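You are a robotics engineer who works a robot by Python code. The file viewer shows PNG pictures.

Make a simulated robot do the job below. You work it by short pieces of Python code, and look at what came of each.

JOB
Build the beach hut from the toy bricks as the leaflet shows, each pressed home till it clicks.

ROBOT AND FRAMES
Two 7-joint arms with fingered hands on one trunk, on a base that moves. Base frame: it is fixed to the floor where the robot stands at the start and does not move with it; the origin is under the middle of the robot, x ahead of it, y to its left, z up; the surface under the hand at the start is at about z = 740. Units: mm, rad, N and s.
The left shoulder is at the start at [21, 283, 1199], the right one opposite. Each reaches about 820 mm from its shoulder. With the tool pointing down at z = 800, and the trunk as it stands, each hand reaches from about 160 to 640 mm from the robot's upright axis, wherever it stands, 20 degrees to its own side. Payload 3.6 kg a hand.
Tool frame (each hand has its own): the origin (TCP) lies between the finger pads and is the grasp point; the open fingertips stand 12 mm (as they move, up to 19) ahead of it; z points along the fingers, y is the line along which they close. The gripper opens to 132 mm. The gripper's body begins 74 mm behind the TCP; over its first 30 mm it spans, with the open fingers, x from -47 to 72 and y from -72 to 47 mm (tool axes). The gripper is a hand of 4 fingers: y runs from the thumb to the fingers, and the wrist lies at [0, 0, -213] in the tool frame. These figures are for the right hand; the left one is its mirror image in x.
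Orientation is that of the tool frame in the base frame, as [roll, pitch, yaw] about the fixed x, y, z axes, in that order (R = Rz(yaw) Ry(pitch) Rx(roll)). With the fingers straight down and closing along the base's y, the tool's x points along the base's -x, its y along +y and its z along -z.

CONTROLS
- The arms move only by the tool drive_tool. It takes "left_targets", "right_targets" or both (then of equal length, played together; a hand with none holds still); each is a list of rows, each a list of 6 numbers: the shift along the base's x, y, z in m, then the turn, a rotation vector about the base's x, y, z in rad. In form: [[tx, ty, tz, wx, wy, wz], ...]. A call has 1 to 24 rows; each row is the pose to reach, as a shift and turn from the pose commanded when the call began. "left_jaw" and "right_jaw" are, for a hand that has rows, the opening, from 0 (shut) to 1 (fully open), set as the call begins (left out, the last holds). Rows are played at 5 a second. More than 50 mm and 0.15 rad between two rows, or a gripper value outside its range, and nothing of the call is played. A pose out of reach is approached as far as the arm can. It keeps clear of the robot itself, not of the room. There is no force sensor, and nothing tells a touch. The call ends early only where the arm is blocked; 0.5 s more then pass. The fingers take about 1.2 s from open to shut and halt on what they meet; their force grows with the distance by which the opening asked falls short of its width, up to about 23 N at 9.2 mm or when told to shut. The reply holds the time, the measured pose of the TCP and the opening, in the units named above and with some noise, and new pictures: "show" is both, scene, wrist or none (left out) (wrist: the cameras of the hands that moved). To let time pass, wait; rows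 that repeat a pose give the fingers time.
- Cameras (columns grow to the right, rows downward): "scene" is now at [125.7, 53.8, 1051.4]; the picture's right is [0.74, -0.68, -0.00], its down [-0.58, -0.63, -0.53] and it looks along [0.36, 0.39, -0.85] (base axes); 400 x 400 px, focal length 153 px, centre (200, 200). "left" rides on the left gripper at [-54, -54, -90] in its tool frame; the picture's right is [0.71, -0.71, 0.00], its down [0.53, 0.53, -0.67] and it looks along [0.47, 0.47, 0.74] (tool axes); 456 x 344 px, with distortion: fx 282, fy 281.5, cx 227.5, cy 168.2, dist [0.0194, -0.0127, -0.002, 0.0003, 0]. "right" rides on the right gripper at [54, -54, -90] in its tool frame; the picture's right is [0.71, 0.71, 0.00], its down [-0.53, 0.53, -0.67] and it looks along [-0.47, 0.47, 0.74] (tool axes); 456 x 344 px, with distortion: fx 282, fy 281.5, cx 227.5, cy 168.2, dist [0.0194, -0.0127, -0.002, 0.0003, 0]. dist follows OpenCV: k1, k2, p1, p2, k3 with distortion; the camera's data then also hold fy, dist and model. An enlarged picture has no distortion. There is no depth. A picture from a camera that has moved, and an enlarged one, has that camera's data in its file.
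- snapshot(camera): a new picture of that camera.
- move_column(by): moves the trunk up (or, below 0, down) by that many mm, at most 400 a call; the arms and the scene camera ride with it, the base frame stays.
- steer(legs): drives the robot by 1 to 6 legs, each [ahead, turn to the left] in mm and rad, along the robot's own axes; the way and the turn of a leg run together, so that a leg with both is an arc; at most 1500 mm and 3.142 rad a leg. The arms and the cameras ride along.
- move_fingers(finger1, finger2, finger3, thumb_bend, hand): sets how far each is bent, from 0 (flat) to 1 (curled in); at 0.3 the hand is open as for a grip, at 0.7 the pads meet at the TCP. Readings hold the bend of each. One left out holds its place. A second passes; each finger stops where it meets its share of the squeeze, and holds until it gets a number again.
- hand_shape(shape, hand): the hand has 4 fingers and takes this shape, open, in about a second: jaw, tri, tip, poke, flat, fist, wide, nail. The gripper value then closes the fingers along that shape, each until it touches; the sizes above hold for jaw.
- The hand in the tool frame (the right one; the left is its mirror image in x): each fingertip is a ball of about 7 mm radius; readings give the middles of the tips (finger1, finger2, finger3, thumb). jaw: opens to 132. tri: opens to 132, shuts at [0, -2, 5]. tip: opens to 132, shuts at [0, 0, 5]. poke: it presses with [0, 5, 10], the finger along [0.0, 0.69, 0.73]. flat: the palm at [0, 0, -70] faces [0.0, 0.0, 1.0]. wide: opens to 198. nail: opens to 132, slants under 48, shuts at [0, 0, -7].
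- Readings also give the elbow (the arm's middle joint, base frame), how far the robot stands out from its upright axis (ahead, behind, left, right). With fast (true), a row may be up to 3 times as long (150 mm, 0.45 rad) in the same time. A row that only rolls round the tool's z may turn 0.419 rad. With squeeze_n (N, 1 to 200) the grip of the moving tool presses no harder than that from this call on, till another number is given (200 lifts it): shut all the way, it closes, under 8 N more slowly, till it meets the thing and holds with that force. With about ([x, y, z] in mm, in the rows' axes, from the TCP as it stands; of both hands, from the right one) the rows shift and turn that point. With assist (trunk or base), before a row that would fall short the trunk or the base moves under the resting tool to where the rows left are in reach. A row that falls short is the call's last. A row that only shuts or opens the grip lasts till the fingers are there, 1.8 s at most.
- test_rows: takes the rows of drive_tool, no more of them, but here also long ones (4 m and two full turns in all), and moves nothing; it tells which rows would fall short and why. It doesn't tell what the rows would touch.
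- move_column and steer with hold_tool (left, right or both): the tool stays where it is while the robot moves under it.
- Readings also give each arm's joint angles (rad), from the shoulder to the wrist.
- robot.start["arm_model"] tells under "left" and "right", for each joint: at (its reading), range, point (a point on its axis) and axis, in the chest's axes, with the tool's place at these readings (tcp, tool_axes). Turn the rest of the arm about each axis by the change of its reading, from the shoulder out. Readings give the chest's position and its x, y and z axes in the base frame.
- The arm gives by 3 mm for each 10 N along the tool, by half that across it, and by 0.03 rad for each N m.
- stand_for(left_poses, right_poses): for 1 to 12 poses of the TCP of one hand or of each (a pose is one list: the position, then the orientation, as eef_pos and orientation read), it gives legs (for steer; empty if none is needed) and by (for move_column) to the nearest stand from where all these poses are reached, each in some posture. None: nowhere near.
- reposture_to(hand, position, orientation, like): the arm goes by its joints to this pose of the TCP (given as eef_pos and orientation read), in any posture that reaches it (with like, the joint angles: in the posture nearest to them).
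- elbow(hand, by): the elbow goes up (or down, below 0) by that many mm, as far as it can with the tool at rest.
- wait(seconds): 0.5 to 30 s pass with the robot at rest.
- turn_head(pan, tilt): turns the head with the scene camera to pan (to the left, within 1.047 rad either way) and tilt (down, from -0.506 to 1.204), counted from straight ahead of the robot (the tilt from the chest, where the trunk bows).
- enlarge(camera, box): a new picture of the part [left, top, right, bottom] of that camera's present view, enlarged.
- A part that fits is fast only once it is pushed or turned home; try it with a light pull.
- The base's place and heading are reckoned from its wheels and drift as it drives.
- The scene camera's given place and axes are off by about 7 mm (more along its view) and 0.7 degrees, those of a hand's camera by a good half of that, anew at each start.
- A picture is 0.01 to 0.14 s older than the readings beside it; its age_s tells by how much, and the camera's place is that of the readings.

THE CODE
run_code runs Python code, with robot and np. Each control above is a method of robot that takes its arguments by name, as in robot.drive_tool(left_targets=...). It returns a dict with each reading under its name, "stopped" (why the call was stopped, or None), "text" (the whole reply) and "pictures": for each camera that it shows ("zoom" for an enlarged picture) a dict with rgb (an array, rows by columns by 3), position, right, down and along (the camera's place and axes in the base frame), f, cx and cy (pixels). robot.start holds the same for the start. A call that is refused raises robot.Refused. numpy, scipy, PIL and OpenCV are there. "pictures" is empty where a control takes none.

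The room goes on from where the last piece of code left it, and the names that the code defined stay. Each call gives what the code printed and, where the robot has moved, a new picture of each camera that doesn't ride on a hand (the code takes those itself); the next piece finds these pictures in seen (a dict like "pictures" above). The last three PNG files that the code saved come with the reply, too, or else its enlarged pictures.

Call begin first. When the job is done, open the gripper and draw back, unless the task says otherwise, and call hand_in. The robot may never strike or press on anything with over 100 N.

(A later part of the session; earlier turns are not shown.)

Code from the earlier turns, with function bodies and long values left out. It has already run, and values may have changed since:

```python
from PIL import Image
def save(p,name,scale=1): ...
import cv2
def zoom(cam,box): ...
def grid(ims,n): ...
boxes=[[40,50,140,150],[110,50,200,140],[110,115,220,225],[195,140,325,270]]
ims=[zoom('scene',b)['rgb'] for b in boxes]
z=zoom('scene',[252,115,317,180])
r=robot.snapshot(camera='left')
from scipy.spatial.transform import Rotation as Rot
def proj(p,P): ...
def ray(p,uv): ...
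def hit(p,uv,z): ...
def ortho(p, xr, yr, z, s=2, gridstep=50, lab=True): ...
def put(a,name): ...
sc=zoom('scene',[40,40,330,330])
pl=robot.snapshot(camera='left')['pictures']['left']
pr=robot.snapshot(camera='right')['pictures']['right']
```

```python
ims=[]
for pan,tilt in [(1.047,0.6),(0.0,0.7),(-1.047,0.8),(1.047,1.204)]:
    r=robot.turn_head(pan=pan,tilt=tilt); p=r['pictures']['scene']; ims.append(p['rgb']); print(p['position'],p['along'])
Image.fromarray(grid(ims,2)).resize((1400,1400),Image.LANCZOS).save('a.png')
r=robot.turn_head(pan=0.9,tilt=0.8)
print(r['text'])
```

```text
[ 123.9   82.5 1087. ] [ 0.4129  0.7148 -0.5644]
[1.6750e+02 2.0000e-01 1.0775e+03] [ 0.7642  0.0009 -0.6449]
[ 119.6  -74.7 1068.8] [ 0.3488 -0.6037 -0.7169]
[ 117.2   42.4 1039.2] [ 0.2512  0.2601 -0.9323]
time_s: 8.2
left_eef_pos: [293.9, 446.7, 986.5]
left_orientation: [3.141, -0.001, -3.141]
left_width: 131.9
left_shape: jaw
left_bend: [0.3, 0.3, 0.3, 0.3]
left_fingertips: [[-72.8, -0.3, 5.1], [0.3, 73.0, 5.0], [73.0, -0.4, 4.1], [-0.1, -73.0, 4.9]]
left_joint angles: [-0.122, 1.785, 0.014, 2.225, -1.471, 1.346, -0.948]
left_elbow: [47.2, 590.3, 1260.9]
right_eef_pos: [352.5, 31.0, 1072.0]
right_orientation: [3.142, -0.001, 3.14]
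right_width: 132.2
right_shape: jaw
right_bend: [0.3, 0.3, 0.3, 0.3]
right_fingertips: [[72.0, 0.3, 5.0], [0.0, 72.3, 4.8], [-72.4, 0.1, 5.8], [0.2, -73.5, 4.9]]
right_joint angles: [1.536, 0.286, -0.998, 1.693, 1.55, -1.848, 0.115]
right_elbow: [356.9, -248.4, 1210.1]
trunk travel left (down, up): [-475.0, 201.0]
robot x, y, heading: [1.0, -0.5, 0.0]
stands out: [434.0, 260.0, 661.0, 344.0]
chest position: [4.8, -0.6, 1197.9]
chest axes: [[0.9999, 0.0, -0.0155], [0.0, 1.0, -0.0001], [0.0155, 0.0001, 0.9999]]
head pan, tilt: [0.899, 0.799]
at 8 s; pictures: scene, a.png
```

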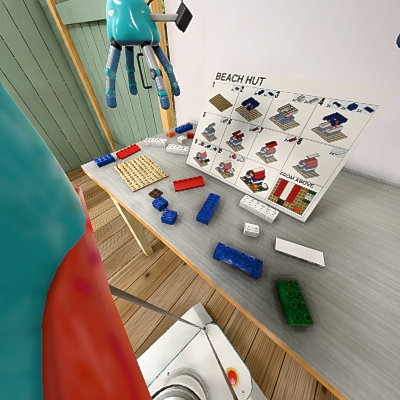

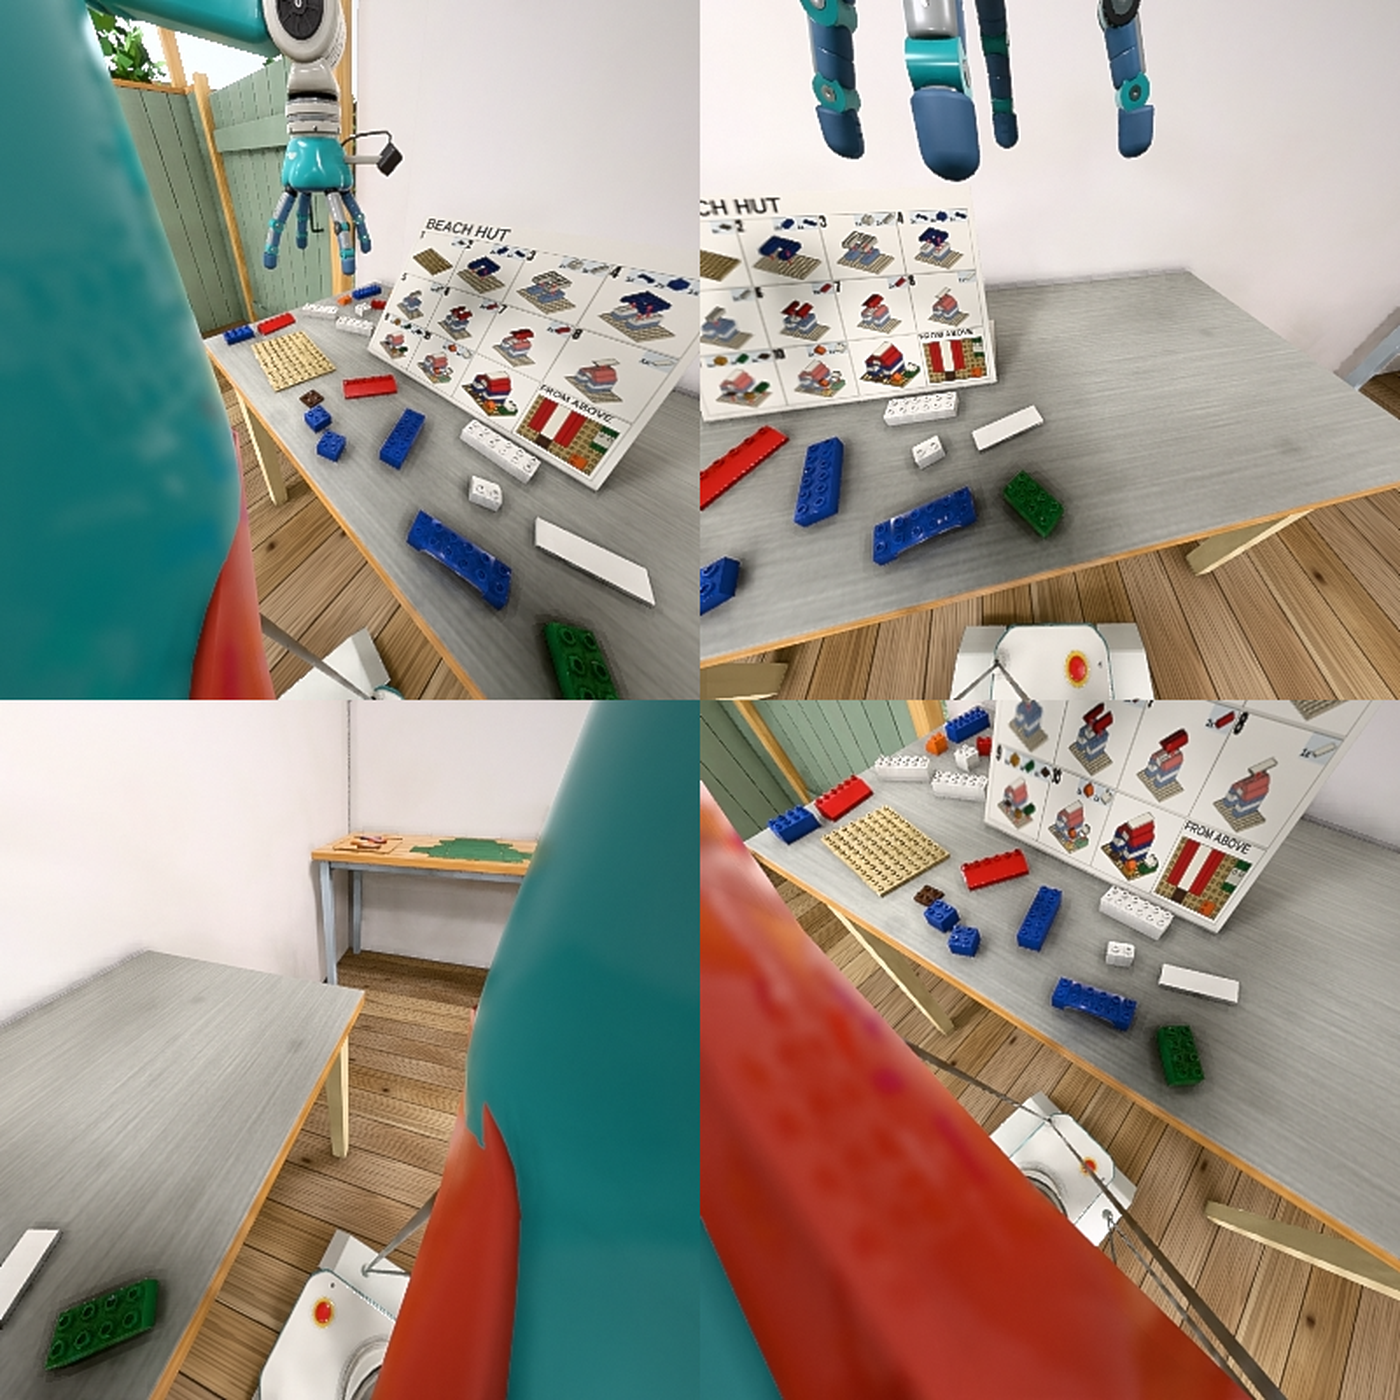

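```python
S={}
def upd(r):
    if 'left_eef_pos' in r: S.clear(); S.update(r)
    if r.get('stopped'): print('STOPPED:',r['stopped'])
    return r
def rd(): return upd(robot.wait(seconds=0.5))
def mpose(h='left'):
    return np.array(S[h+'_eef_pos'],float), Rot.from_euler('xyz',S[h+'_orientation']).as_matrix()
def Rz(a): return Rot.from_euler('z',a).as_matrix()
def Rx(a): return Rot.from_euler('x',a).as_matrix()
def Ry(a): return Rot.from_euler('y',a).as_matrix()
D0=np.diag([-1.,1,-1])
def down(yawdeg): return Rz(np.radians(yawdeg))@D0
CMD={}
def sync(h):
    CMD[h]=mpose(h)
def rows_to(h,p,R,step=40,astep=0.13,frm=None):
    p0,R0=CMD[h] if frm is None else frm
    d=np.asarray(p,float)-p0; w=Rot.from_matrix(R@R0.T).as_rotvec()
    n=int(max(1,np.ceil(np.linalg.norm(d)/step),np.ceil(np.linalg.norm(w)/astep)))
    return [(p0+d*(i+1)/n, Rot.from_rotvec(w*(i+1)/n).as_matrix()@R0) for i in range(n)]
def rel(h,poses):
    p0,R0=CMD[h]
    return [[float(v) for v in list((p-p0)/1000)+list(Rot.from_matrix(R@R0.T).as_rotvec())] for p,R in poses]
def play(h,poses,jaw=None,**kw):
    r=None
    for i in range(0,len(poses),24):
        ch=poses[i:i+24]
        a={h+'_targets':rel(h,ch)}
        if jaw is not None: a[h+'_jaw']=float(jaw)
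        r=upd(robot.drive_tool(**a,**kw))
        CMD[h]=(np.array(ch[-1][0],float),ch[-1][1])
        if r['stopped'] or 'short' in r['text']:
            print(r['text'][:600]); sync(h); break
    return r
def go(p=None,R=None,h='left',step=40,astep=0.13,jaw=None,**kw):
    if p is None: p=CMD[h][0]
    if R is None: R=CMD[h][1]
    return play(h,rows_to(h,p,R,step,astep),jaw,**kw)
def err(h='left'):
    p,R=mpose(h); return np.round(p-CMD[h][0],2), np.round(Rot.from_matrix(R@CMD[h][1].T).as_rotvec(),4)
def snap(c='left'): return robot.snapshot(camera=c)['pictures'][c]
rd(); sync('left'); sync('right')
print(robot.test_rows(left_targets=rel('left',[(np.array([300,620,1000.]),down(-90))]))['text'])
r=go([300,620,1000],down(-90)); print(r['text']); print(err())
pl=snap(); save(pl,'l.png',2)
put(ortho(pl,(100,800),(400,950),750,1.6),'b.png')
```

```text
left hand would fall short: row 1 (row 1: joint 7 at its end (1 is at the shoulder); short by 10.0 mm and 0.087 rad; another posture of the arm reaches the last pose; with assist the robot looks for a place from which the rows are in reach)
left fingertips at the last pose, as now bent (base frame): [[299.0, 548.0, 997.0], [372.0, 621.0, 996.0], [299.0, 694.0, 996.0], [226.0, 621.0, 996.0]]
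time_s: 12.3
left_eef_pos: [298.7, 609.1, 1000.4]
left_orientation: [3.137, 0.003, 1.657]
left_width: 131.9
left_shape: jaw
left_bend: [0.3, 0.3, 0.3, 0.3]
left_fingertips: [[-72.8, -0.3, 5.1], [0.3, 73.0, 5.0], [73.0, -0.4, 4.1], [-0.1, -73.0, 4.9]]
left_joint angles: [-0.389, 1.566, 0.421, 1.731, -1.546, 1.599, -3.007]
left_elbow: [8.3, 596.9, 1206.3]
left hand out of reach, approached as far as the arm can: row 13 (row 13: joint 7 at its end (1 is at the shoulder); short by 10.0 mm and 0.087 rad)
right_eef_pos: [352.5, 30.9, 1072.1]
right_orientation: [3.142, -0.001, 3.14]
right_width: 132.
time_s: 12.3
left_eef_pos: [298.7, 609.1, 1000.4]
left_orientation: [3.137, 0.003, 1.657]
left_width: 131.9
left_shape: jaw
left_bend: [0.3, 0.3, 0.3, 0.3]
left_fingertips: [[-72.8, -0.3, 5.1], [0.3, 73.0, 5.0], [73.0, -0.4, 4.1], [-0.1, -73.0, 4.9]]
left_joint angles: [-0.389, 1.566, 0.421, 1.731, -1.546, 1.599, -3.007]
left_elbow: [8.3, 596.9, 1206.3]
left hand out of reach, approached as far as the arm can: row 13 (row 13: joint 7 at its end (1 is at the shoulder); short by 10.0 mm and 0.087 rad)
right_eef_pos: [352.5, 30.9, 1072.1]
right_orientation: [3.142, -0.001, 3.14]
right_width: 132.2
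right_shape: jaw
right_bend: [0.3, 0.3, 0.3, 0.3]
right_fingertips: [[72.0, 0.3, 5.0], [0.0, 72.3, 4.8], [-72.4, 0.1, 5.8], [0.2, -73.5, 4.9]]
right_joint angles: [1.538, 0.288, -0.997, 1.693, 1.553, -1.85, 0.115]
right_elbow: [354.5, -247.7, 1206.2]
left joints allow a turn about the tool's z of: [0.0, -5.934]
trunk travel left (down, up): [-475.0, 201.0]
robot x, y, heading: [1.0, -0.5, 0.0]
stands out: [434.0, 260.0, 691.0, 344.0]
chest position: [3.6, -0.9, 1196.9]
chest axes: [[0.9999, 0.0, -0.0157], [0.0, 1.0, -0.0001], [0.0157, 0.0001, 0.9999]]
head pan, tilt: [0.899, 0.799]
(array([0., 0., 0.]), array([0., 0., 0.]))
at 12 s; pictures: scene, l.png, b.png
```

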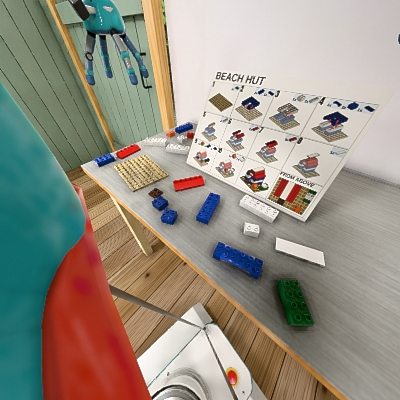

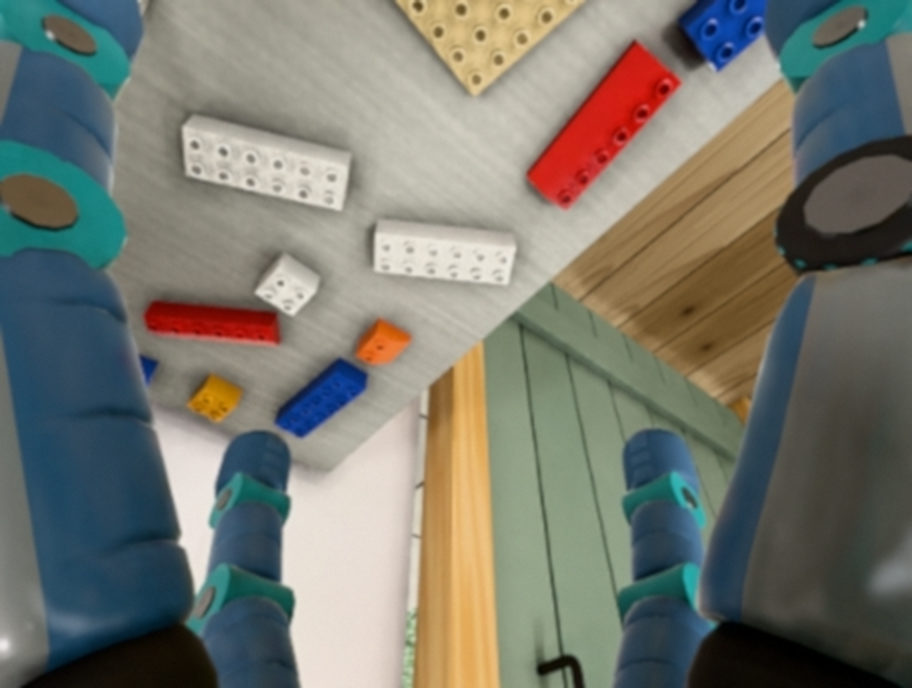

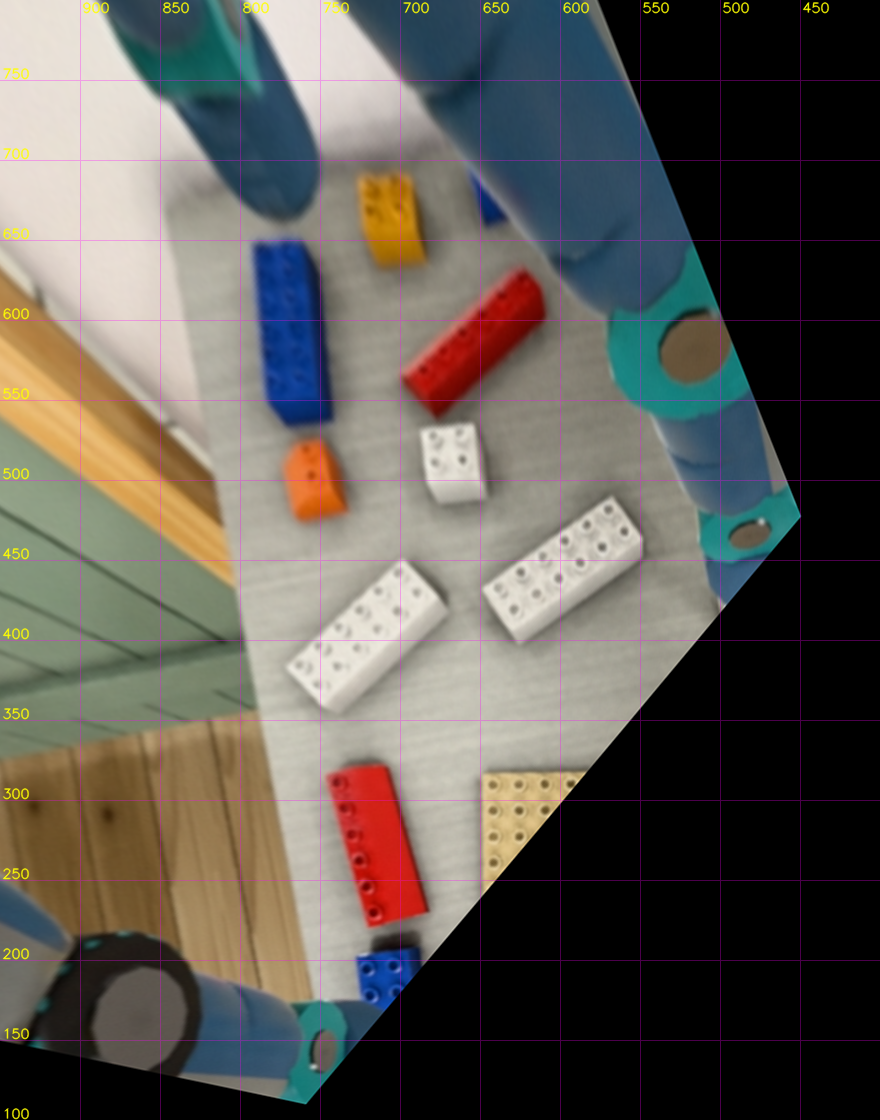

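```python
r=go([400,660,980],down(-60)); print(S['left_joint angles'],S['left_elbow'],err())
r=upd(robot.hand_shape(shape='wide',hand='left')); print(S['left_fingertips'],S['left_bend'])
pl=snap(); save(pl,'l.png',2)
put(ortho(pl,(300,800),(400,950),750,1.6),'b.png')
```

```text
[0.48, 1.393, -0.276, 1.176, -1.752, 1.682, -2.819] [123.7, 580.6, 1168.8] (array([1.2, 2.3, 0.2]), array([-0.0065,  0.0073, -0.0004]))
[[-103.1, -0.1, -16.2], [0.7, 103.6, -16.1], [103.1, 0.3, -15.7], [-0.2, -103.8, -18.4]] [0.0, 0.0, 0.0, 0.02]
at 14 s; pictures: scene, l.png, b.png
```

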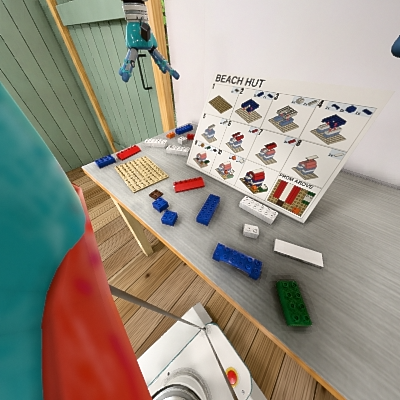

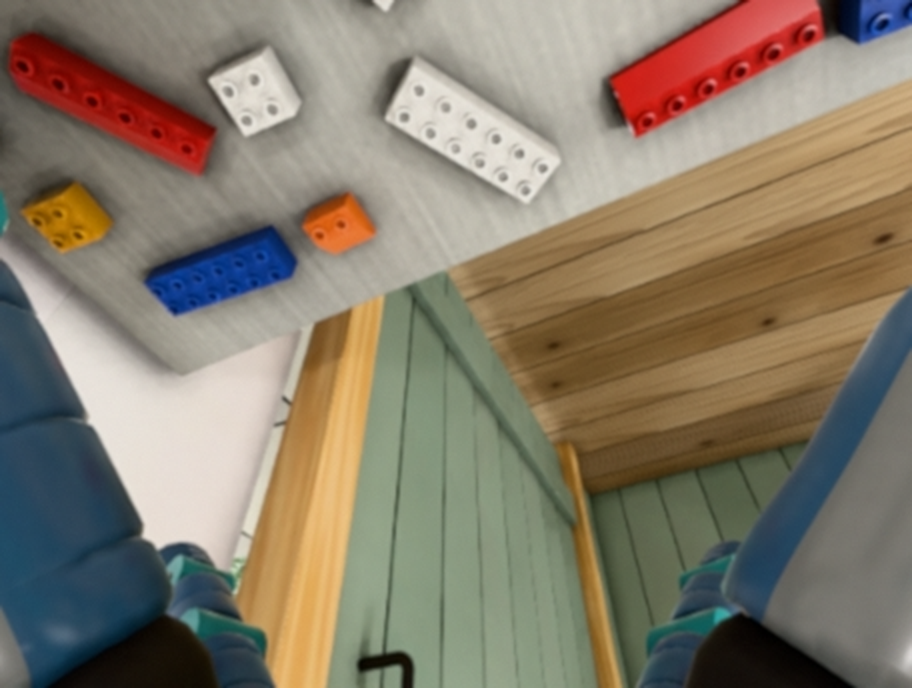

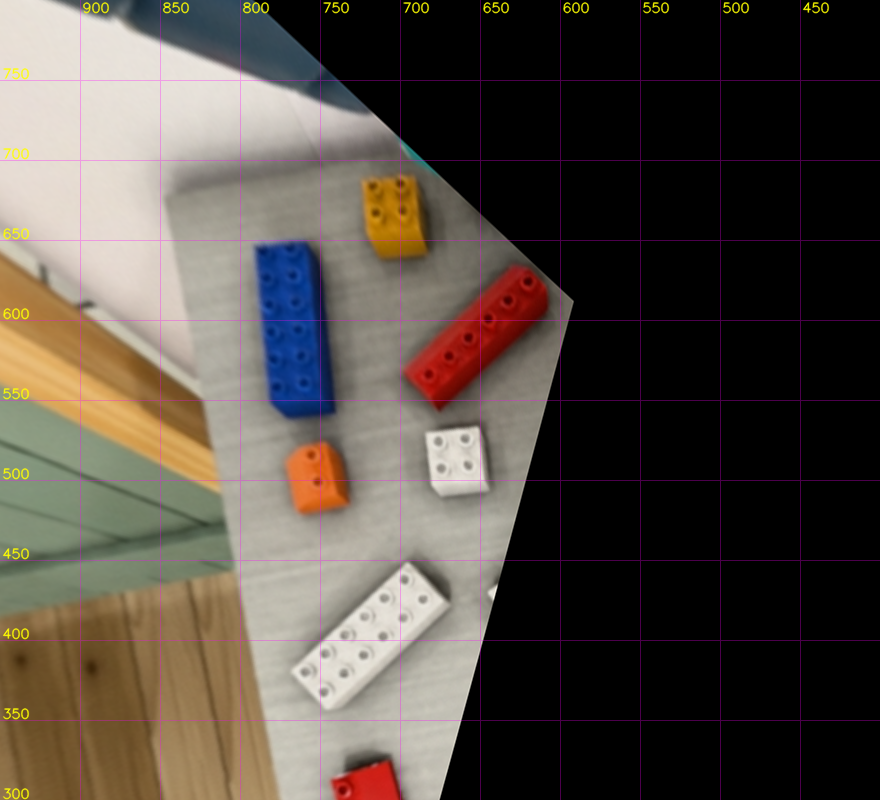

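```python
def pose6(p,R): return [float(v) for v in list(p)+list(Rot.from_matrix(R).as_euler('xyz'))]
for P in [[655,705,755],[590,770,755],[261,560,800],[670,640,755]]:
    print(P, robot.stand_for(left_poses=[pose6(P,down(0))])['text'])
    print(P, robot.stand_for(right_poses=[pose6(P,down(0))])['text'])
r=go([380,600,1030],Ry(-0.3)@down(-85)); print(S['left_joint angles'],S['left_elbow'],err())
pl=snap(); save(pl,'l.png',2)
put(ortho(pl,(300,800),(400,950),750,1.6),'b.png')
```

```text
[655, 705, 755] legs: [[0.0, 1.326], [309.2, 0.0], [0.0, -1.588]]
by: -200.0
[655, 705, 755] legs: [[0.0, 1.344], [1000.6, 0.0], [0.0, -1.344]]
by: 0.0
[590, 770, 755] legs: [[0.0, 1.326], [309.2, 0.0], [0.0, -1.588]]
by: -100.0
[590, 770, 755] legs: [[0.0, 1.419], [986.5, 0.0], [0.0, -1.419]]
by: 0.0
[261, 560, 800] legs: []
by: 0.0
[261, 560, 800] legs: [[0.0, -1.571], [-375.0, 0.0], [0.0, 1.833]]
by: -100.0
[670, 640, 755] legs: [[0.0, 1.25], [237.2, 0.0], [0.0, -1.773]]
by: -100.0
[670, 640, 755] legs: [[0.0, 1.374], [382.4, 0.0], [0.0, -0.326]]
by: -200.0
[-0.215, 1.576, 0.302, 1.71, -1.573, 1.358, -2.976] [25.8, 595.8, 1210.5] (array([-0.8,  2. , -1.8]), array([ 0.0023,  0.0055, -0.0013]))
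at 16 s; pictures: scene, l.png, b.png
```

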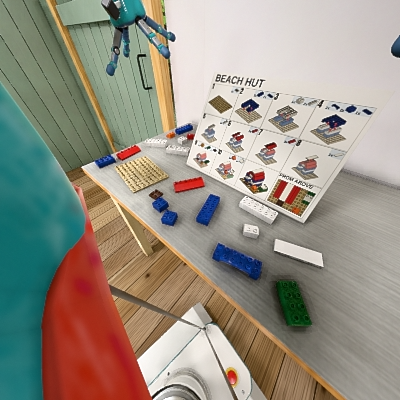

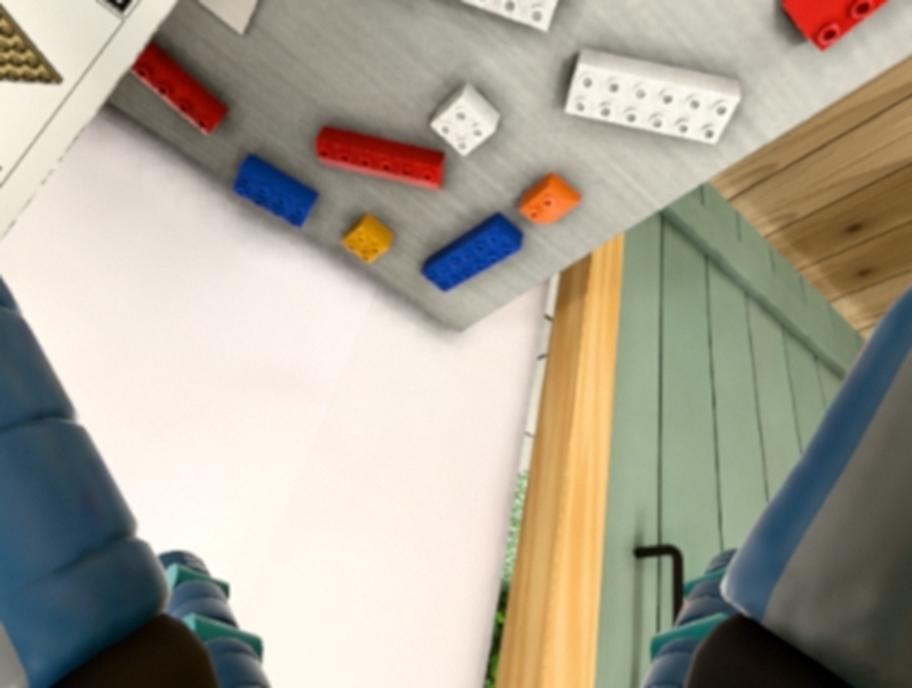

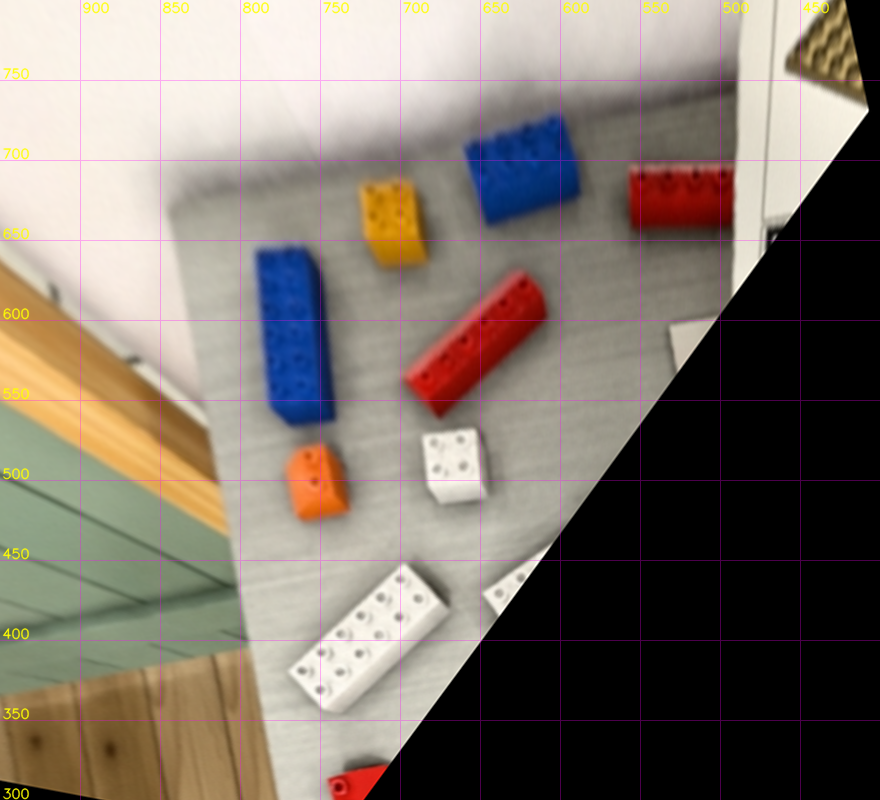

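```python
r=go([250,520,1050],down(0)); print(S['left_joint angles'],S['left_elbow'],err())
p1=snap(); save(p1,'l.png',1.5)
r=go([150,560,1050],Rx(0.35)@down(-30)); print(S['left_joint angles'],S['left_elbow'],err())
p2=snap()
put(np.hstack([ortho(p1,(-900,1100),(0,2000),0,0.35,250),ortho(p2,(-900,1100),(0,2000),0,0.35,250)]),'a.png')
ps=robot.turn_head(pan=1.047,tilt=0.7)['pictures']['scene']
ps2=robot.turn_head(pan=0.7,tilt=1.2)['pictures']['scene']
put(np.hstack([ortho(ps,(-900,1100),(0,2000),0,0.35,250),ortho(ps2,(-400,600),(-300,700),0,0.7,100)]),'b.png')
```

```text
[-0.562, 1.468, 0.747, 2.133, -1.492, 1.766, -1.218] [-23.9, 592.7, 1206.5] (array([-0.1,  1.4, -2.5]), array([-0.0046,  0.007 , -0.0026]))
[-0.922, 1.206, 1.049, 2.464, -1.854, 1.887, -1.812] [-125.7, 564.3, 1194.9] (array([-0.2,  2.2, -0.3]), array([-0.0042,  0.0099,  0.0019]))
at 23 s; pictures: scene, l.png, a.png, b.png
```

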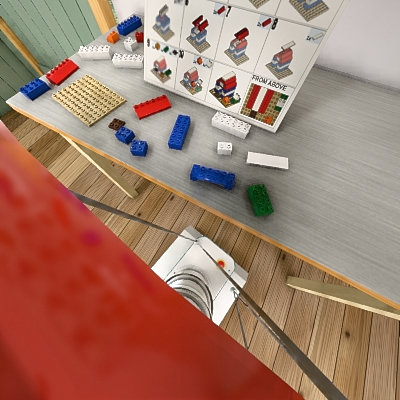

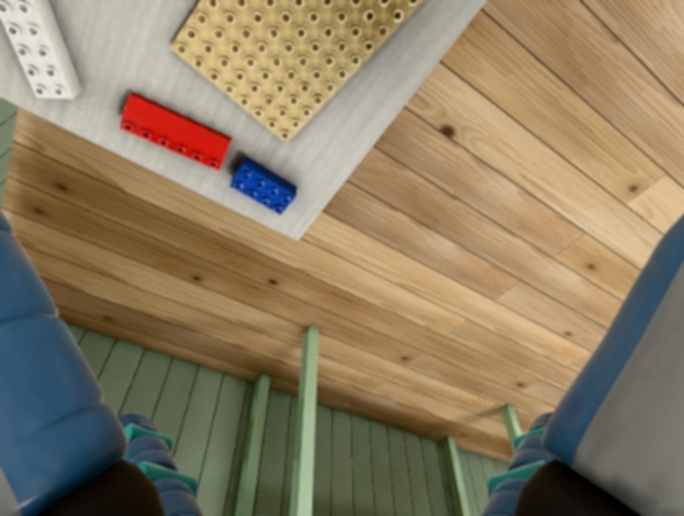

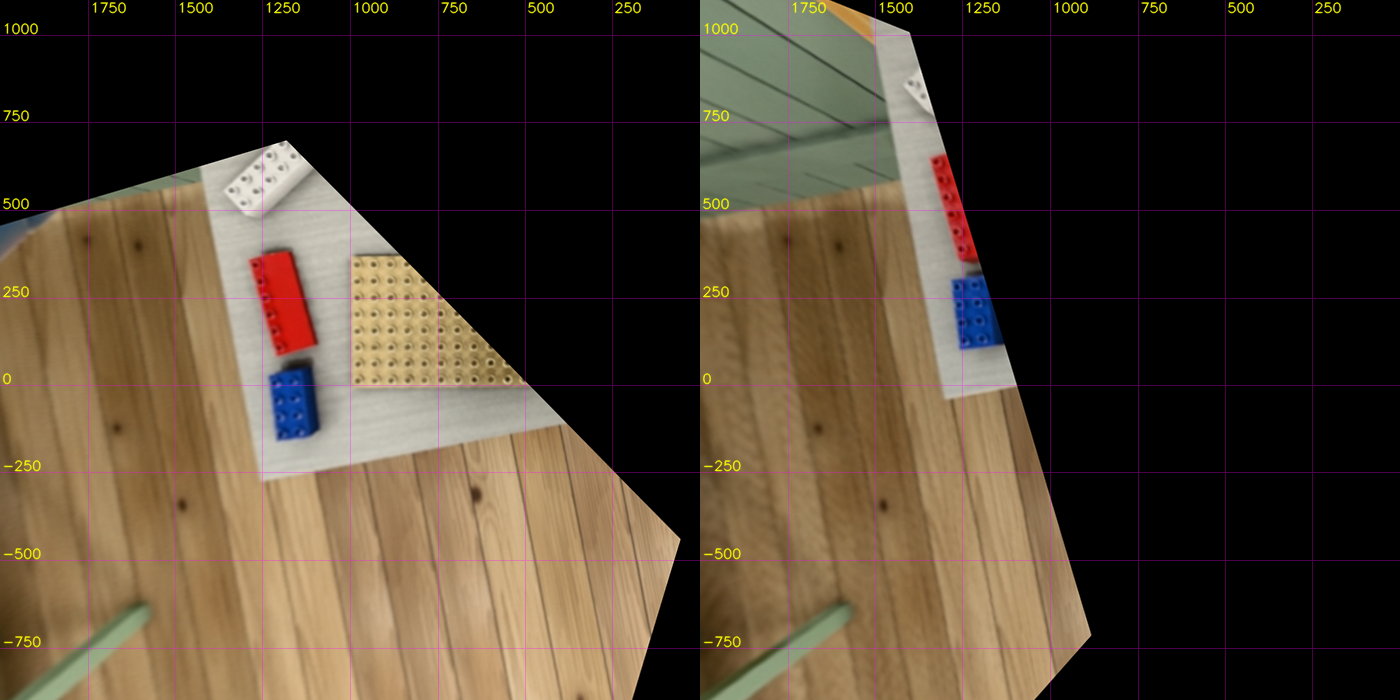

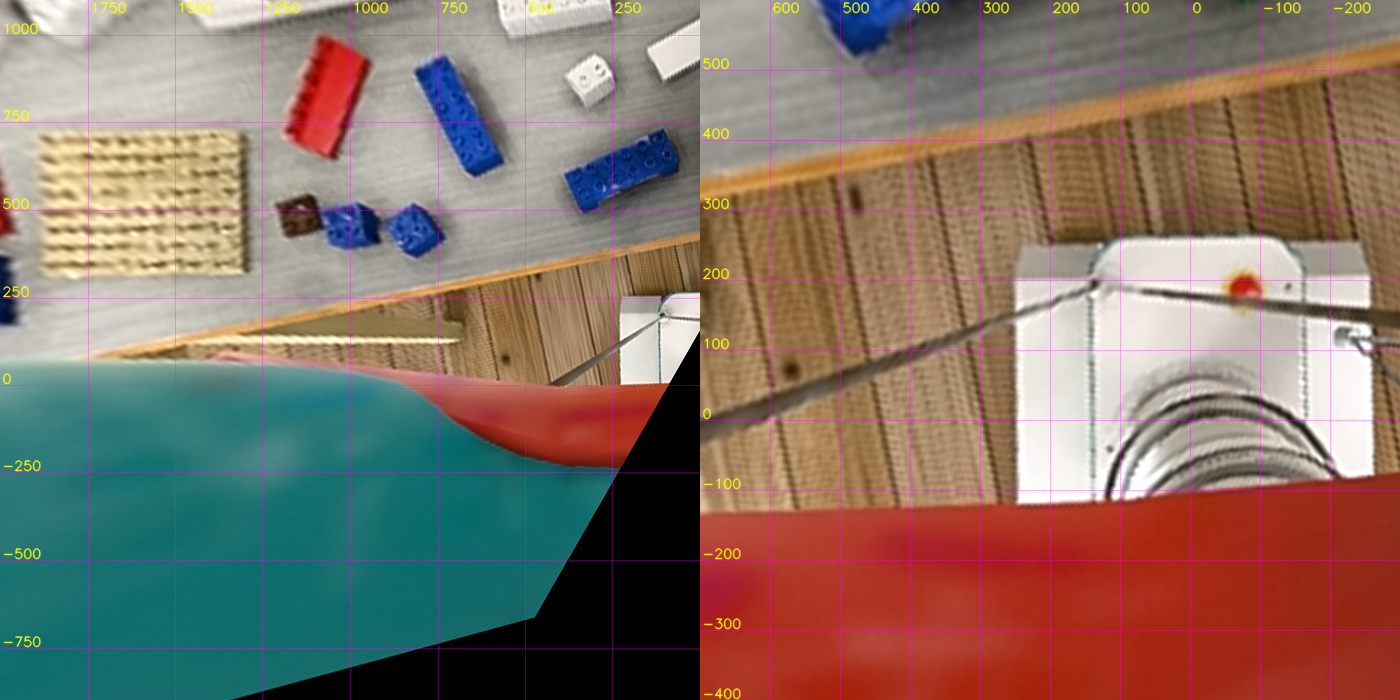

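```python
r=go([280,400,1080],down(0)); print(S['left_joint angles'],S['left_elbow'],err())
upd(robot.hand_shape(shape='jaw',hand='left'))
sync('right')
r=go([330,-200,1100],down(0),h='right'); print(S['right_joint angles'],S['right_elbow'],err('right'),S['stands out'])
tx,ty=-45,328
x0,y0,h0=S['robot x, y, heading']
a=np.arctan2(ty-y0,tx-x0); d=np.hypot(ty-y0,tx-x0)
r=upd(robot.steer(legs=[[0,float(a-h0)]])); print(r['robot x, y, heading'])
```

```text
[-0.688, 1.909, 0.806, 2.281, -1.253, 1.429, -0.838] [47.1, 572.9, 1325.1] (array([-1.9,  3.6,  0.2]), array([-0.0036,  0.001 ,  0.0006]))
[1.412, 1.093, -0.972, 2.255, 1.817, -1.714, -0.084] [278.8, -480.5, 1266.0] (array([1.5, 0.6, 2.9]), array([-0.0004,  0.001 , -0.0016])) [412.0, 259.0, 651.0, 546.0]
[62.0, 9.4, 1.675]
at 33 s; pictures: scene
```

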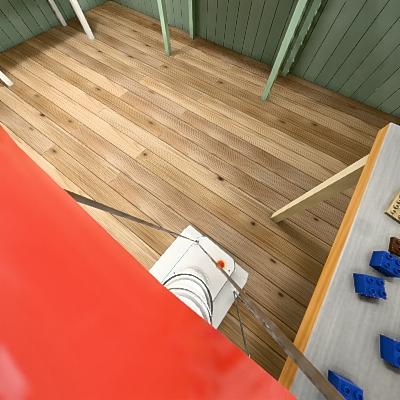

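```python
print(S['text'])
x0,y0,h0=S['robot x, y, heading']
a=np.arctan2(ty-y0,tx-x0); d=np.hypot(ty-y0,tx-x0)
r=upd(robot.steer(legs=[[0,float(a-h0)]])); print(r['robot x, y, heading'])
x0,y0,h0=S['robot x, y, heading']; d=np.hypot(ty-y0,tx-x0)
r=upd(robot.steer(legs=[[float(d),0]])); print(r['robot x, y, heading'])
x0,y0,h0=S['robot x, y, heading']
r=upd(robot.steer(legs=[[0,float(0.9-h0)]])); print(r['robot x, y, heading'])
```

```text
time_s: 32.9
left_eef_pos: [-372.5, 246.1, 1080.8]
left_orientation: [-3.138, -0.003, -1.467]
left_width: 131.5
left_shape: jaw
left_bend: [0.3, 0.3, 0.3, 0.3]
left_fingertips: [[-72.6, 0.0, 5.0], [0.5, 73.2, 5.6], [73.4, -0.2, 4.9], [-0.5, -72.5, 5.3]]
left_joint angles: [-0.648, 1.897, 0.784, 2.279, -1.248, 1.447, -0.846]
left_elbow: [-520.5, -3.8, 1321.9]
right_eef_pos: [220.0, 362.9, 1101.6]
right_orientation: [3.141, -0.002, -1.464]
right_width: 132.2
right_shape: jaw
right_bend: [0.3, 0.3, 0.3, 0.3]
right_fingertips: [[72.0, 0.3, 5.0], [0.0, 72.3, 4.8], [-72.4, 0.1, 5.8], [0.2, -73.5, 4.9]]
right_joint angles: [1.415, 1.087, -0.972, 2.251, 1.819, -1.716, -0.08]
right_elbow: [507.1, 339.0, 1270.6]
trunk travel left (down, up): [-491.0, 185.0]
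robot x, y, heading: [62.0, 9.4, 1.675]
stands out: [413.0, 255.0, 652.0, 545.0]
chest position: [59.6, 14.3, 1214.4]
chest axes: [[-0.1052, 0.9944, -0.0133], [-0.9945, -0.1052, -0.0001], [-0.0015, 0.0132, 0.9999]]
head pan, tilt: [0.7, 1.199]
[69.4, 14.8, 1.895]
[-41.0, 322.3, 1.889]
[-63.7, 347.3, 0.921]
at 40 s; pictures: scene
```

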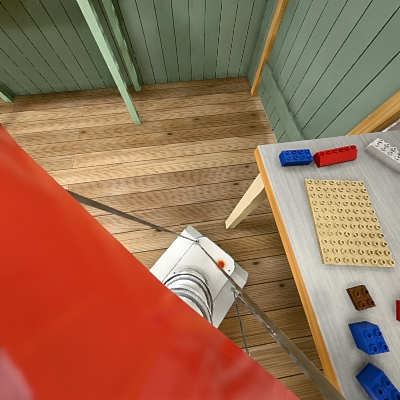

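```python
x0,y0,h0=S['robot x, y, heading']
r=upd(robot.steer(legs=[[0,float(0.18-h0)]])); print(r['text'])
sync('left');sync('right')
r=robot.turn_head(pan=0.35,tilt=0.75)
sc=r['pictures']['scene']; save(sc,'a.png',2.5)
```

```text
time_s: 43.3
left_eef_pos: [133.8, 822.8, 1077.9]
left_orientation: [-3.138, 0.0, -2.97]
left_width: 131.5
left_shape: jaw
left_bend: [0.3, 0.3, 0.3, 0.3]
left_fingertips: [[-72.6, 0.0, 5.0], [0.5, 73.2, 5.6], [73.4, -0.2, 4.9], [-0.5, -72.5, 5.3]]
left_joint angles: [-0.648, 1.908, 0.775, 2.281, -1.25, 1.433, -0.84]
left_elbow: [-124.6, 949.7, 1323.7]
right_eef_pos: [290.7, 239.7, 1102.6]
right_orientation: [3.139, -0.002, -2.965]
right_width: 132.2
right_shape: jaw
right_bend: [0.3, 0.3, 0.3, 0.3]
right_fingertips: [[72.0, 0.3, 5.0], [0.0, 72.3, 4.8], [-72.4, 0.1, 5.8], [0.2, -73.5, 4.9]]
right_joint angles: [1.408, 1.094, -0.972, 2.253, 1.817, -1.714, -0.089]
right_elbow: [286.7, -47.3, 1270.8]
trunk travel left (down, up): [-491.0, 185.0]
robot x, y, heading: [-73.4, 378.2, 0.179]
stands out: [412.0, 260.0, 651.0, 547.0]
chest position: [-67.3, 377.1, 1213.3]
chest axes: [[0.9844, 0.1755, -0.0121], [-0.1755, 0.9845, 0.0], [0.0119, 0.0021, 0.9999]]
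head pan, tilt: [0.7, 1.199]
at 45 s; pictures: scene, a.png
```

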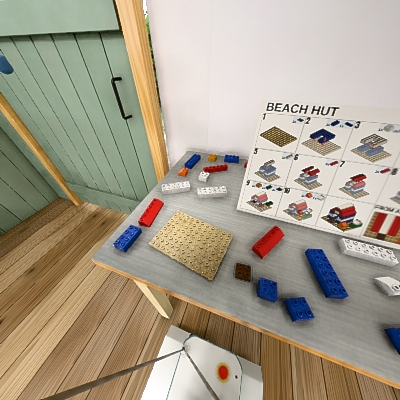

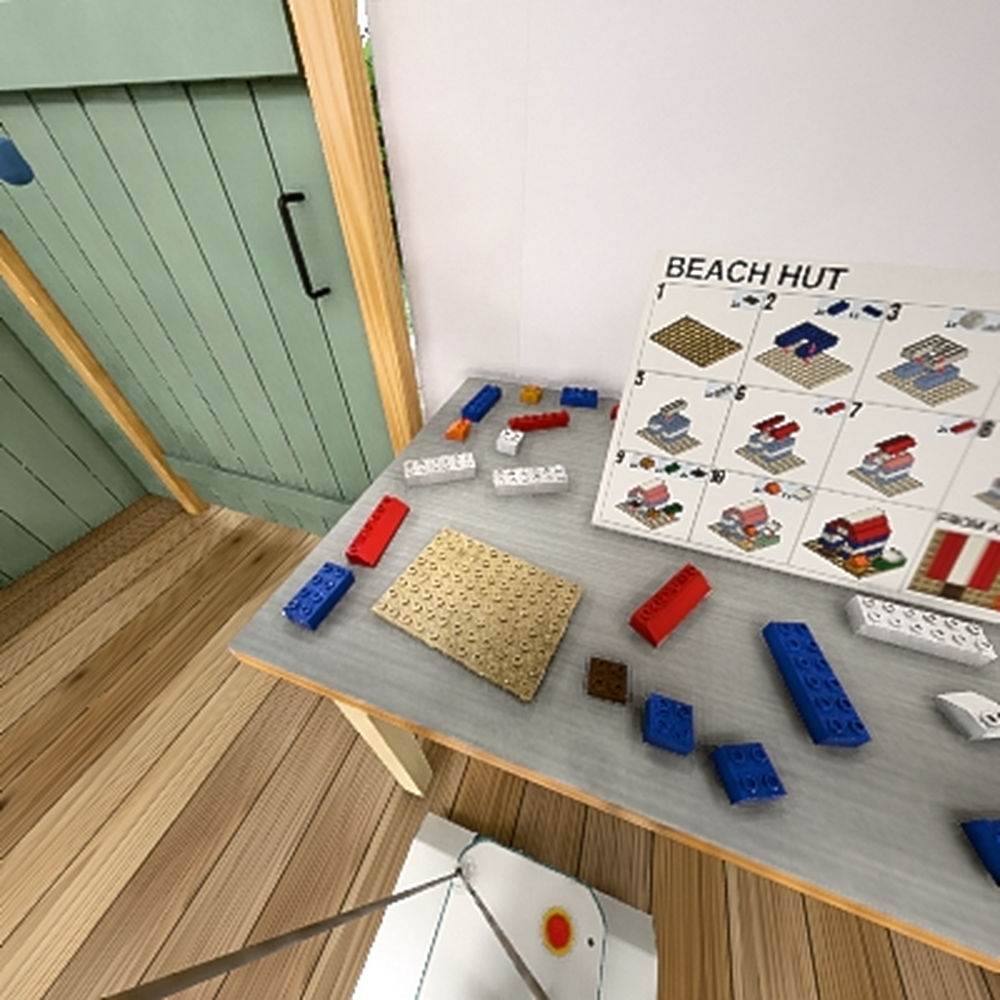

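```python
r=robot.turn_head(pan=-0.45,tilt=0.5)
sc=r['pictures']['scene']; save(sc,'a.png',2.5)
```

```text
at 46 s; pictures: scene, a.png
```

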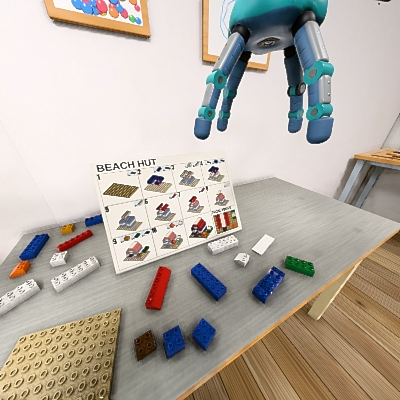

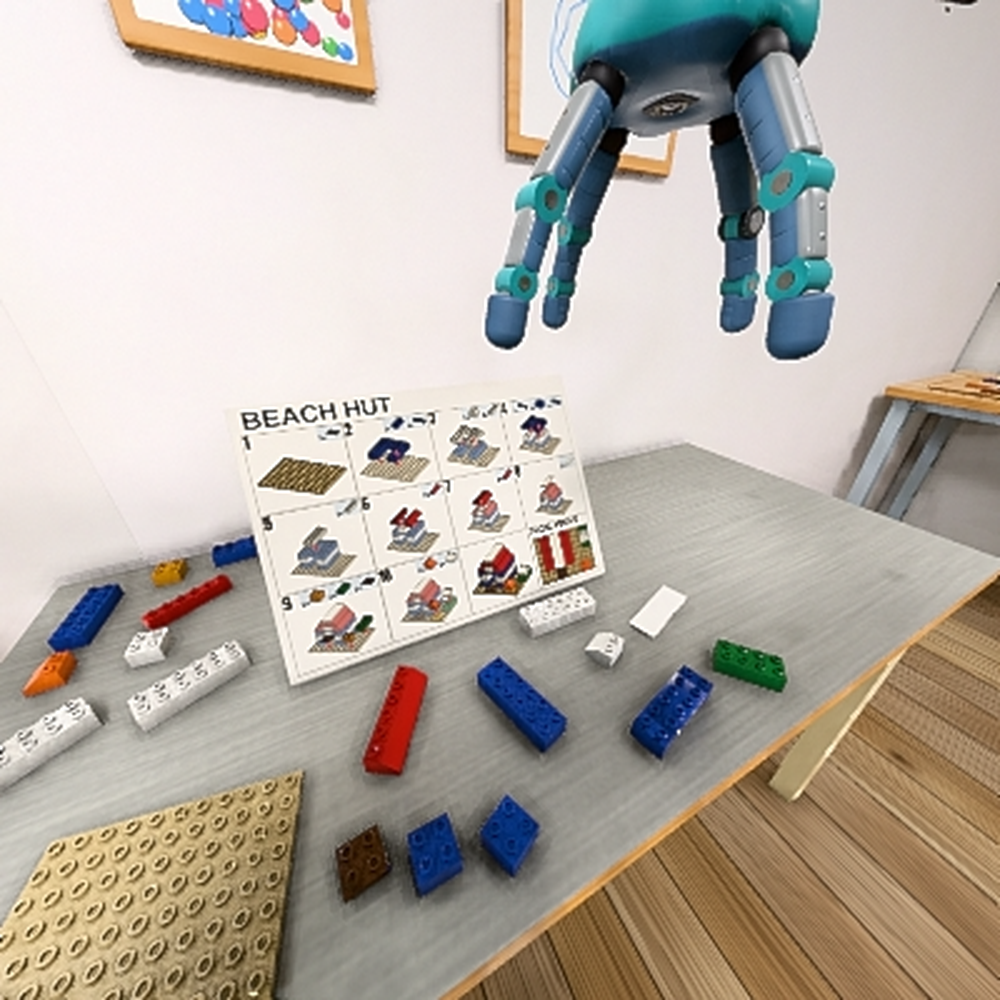

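```python
src=(np.array([[910,840],[1308,991],[1120,1268],[768,1110]],float)-700)/1.75
dst=np.array([[0,0],[11,0],[11,8],[0,8]],float)*70+35
H=cv2.getPerspectiveTransform(src.astype('f4'),dst.astype('f4'))
im=cv2.warpPerspective(z['rgb'],H,(840,630),flags=cv2.INTER_CUBIC)
for i in range(11): cv2.putText(im,str(i),(60+70*i,25),0,0.7,(0,0,255),2)
for j in range(8): cv2.putText(im,str(j),(8,80+70*j),0,0.7,(0,0,255),2)
put(im,'a.png')
def tri(obs):
    A=np.zeros((3,3));b=np.zeros(3)
    for p,uv in obs:
        d=ray(p,uv); M=np.eye(3)-np.outer(d,d); A+=M;b+=M@p['position']
    X=np.linalg.solve(A,b); return X,[np.round(proj(p,X)-uv,1) for p,uv in obs]
print(hit(sc,np.array([290,685])/2.5,740),hit(sc,np.array([607,571])/2.5,740))
a=hit(sc,np.array([290,685])/2.5,740);b=hit(sc,np.array([607,571])/2.5,740)
e=(b-a)/np.linalg.norm(b-a)
for P,uv in [(a,[224,405]),(b,[560,376])]:
    d=ray(sc,np.array(uv)/2.5); t=((P-sc['position'])@e)/(d@e); print(sc['position']+t*d)
r=robot.turn_head(pan=0.35,tilt=0.8)
s2=r['pictures']['scene']
r=go([260,560,950],down(0)); print(S['left_joint angles'],S['left_elbow'],err())
upd(robot.hand_shape(shape='tip',hand='left'))
print(S['left_fingertips'],S['left_bend'])
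save(snap(),'l.png',2)
```

```text
[416.67956108 510.10721481 740.        ] [496.27890323  83.69608588 740.        ]
[ 575.13886138  539.68724968 1005.15269759]
[654.41098263 113.21503752 999.59806449]
[1.089, 0.682, -1.068, 2.061, -1.847, 1.733, -0.243] [162.4, 832.6, 1124.2] (array([ 2. ,  0.5, -1.1]), array([ 0.0016, -0.003 , -0.0016]))
[[-91.8, 0.2, -6.4], [0.5, 73.2, 5.6], [91.8, 0.0, -5.8], [-0.5, -72.5, 5.3]] [0.09, 0.3, 0.09, 0.24]
at 52 s; pictures: scene, a.png, l.png
```

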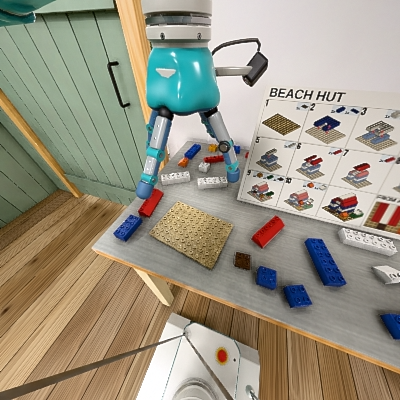

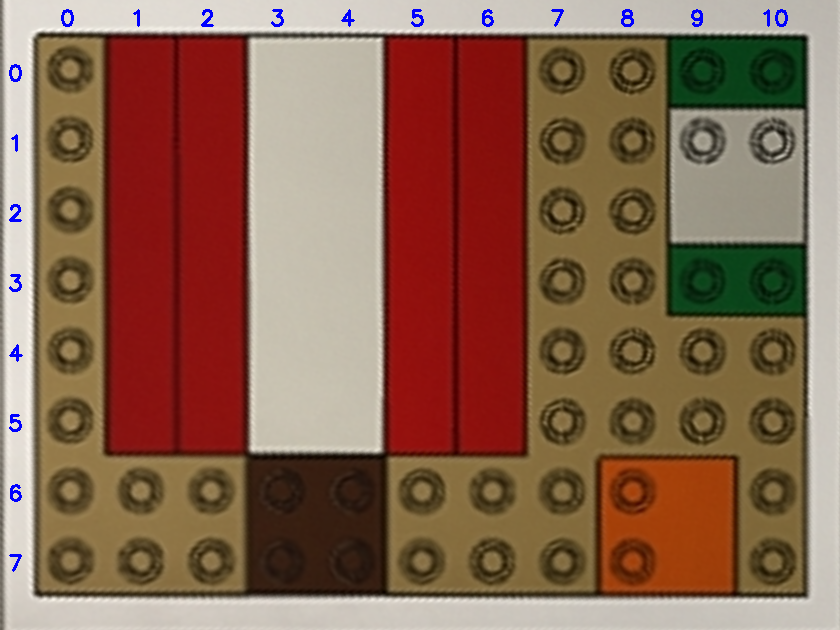

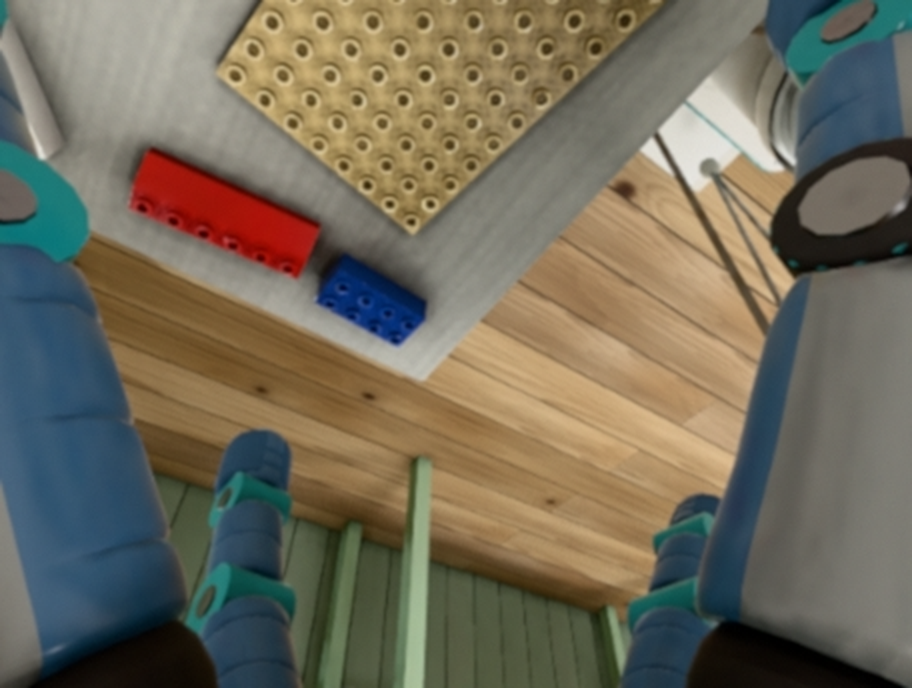

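```python
def grip(j,h='left',n=1,**kw):
    return play(h,[CMD[h]]*n,jaw=j,**kw)
r=go([330,560,1020],down(20)); print(S['left_joint angles'],S['left_elbow'],err())
r=robot.turn_head(pan=0.42,tilt=0.2); s2=r['pictures']['scene']
c=proj(s2,mpose()[0]+[0,0,40]); print(c)
box=[int(c[0]-80),int(c[1]-80),int(c[0]+80),int(c[1]+80)]
ims=[]
for shape,j in [('tip',0.72),('tip',0.24),('tip',0.0),('nail',0.24),('jaw',0.24),('tri',0.24)]:
    if S['left_shape']!=shape: upd(robot.hand_shape(shape=shape,hand='left'))
    grip(j); rd()
    print(shape,j,S['left_width'],S['left_fingertips'],S['left_bend'])
    ims.append(zoom('scene',box)['rgb'])
Image.fromarray(grid(ims,3)).resize((1500,1000),Image.LANCZOS).save('a.png')
```

```text
[1.326, 0.668, -1.08, 1.787, -1.658, 1.712, -0.047] [195.4, 808.5, 1196.0] (array([ 2.1, -0.9, -2.7]), array([-0.0003,  0.0084,  0.0035]))
[224.47773769 216.81498113]
tip 0.72 94.6 [[-96.5, 0.4, -8.7], [0.1, 54.6, 5.2], [90.2, -0.2, -4.5], [0.2, -55.3, 4.5]] [0.05, 0.41, 0.11, 0.42]
tip 0.24 31.1 [[-95.6, 0.4, -9.0], [-0.4, 22.1, 5.2], [95.7, -0.3, -9.7], [0.4, -21.4, 5.4]] [0.05, 0.61, 0.06, 0.61]
tip 0.0 0.2 [[-85.9, 0.6, -0.8], [-0.3, 4.6, 5.3], [86.0, 0.2, -1.3], [0.2, -1.1, 3.8]] [0.17, 0.71, 0.18, 0.7]
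nail 0.24 32.0 [[-94.5, 0.1, -9.5], [0.4, 23.4, -7.3], [94.1, -0.2, -8.0], [-0.4, -23.1, -6.7]] [0.05, 0.65, 0.07, 0.54]
jaw 0.24 31.7 [[-22.6, 0.8, 5.3], [-0.1, 21.7, 5.0], [22.0, 0.4, 4.1], [-0.1, -22.8, 5.3]] [0.6, 0.61, 0.6, 0.6]
tri 0.24 32.5 [[-22.8, 0.6, 4.6], [0.1, 22.0, 5.1], [22.8, 0.2, 4.7], [-0.7, -24.0, 5.1]] [0.61, 0.61, 0.61, 0.6]
at 73 s; pictures: scene, a.png
```

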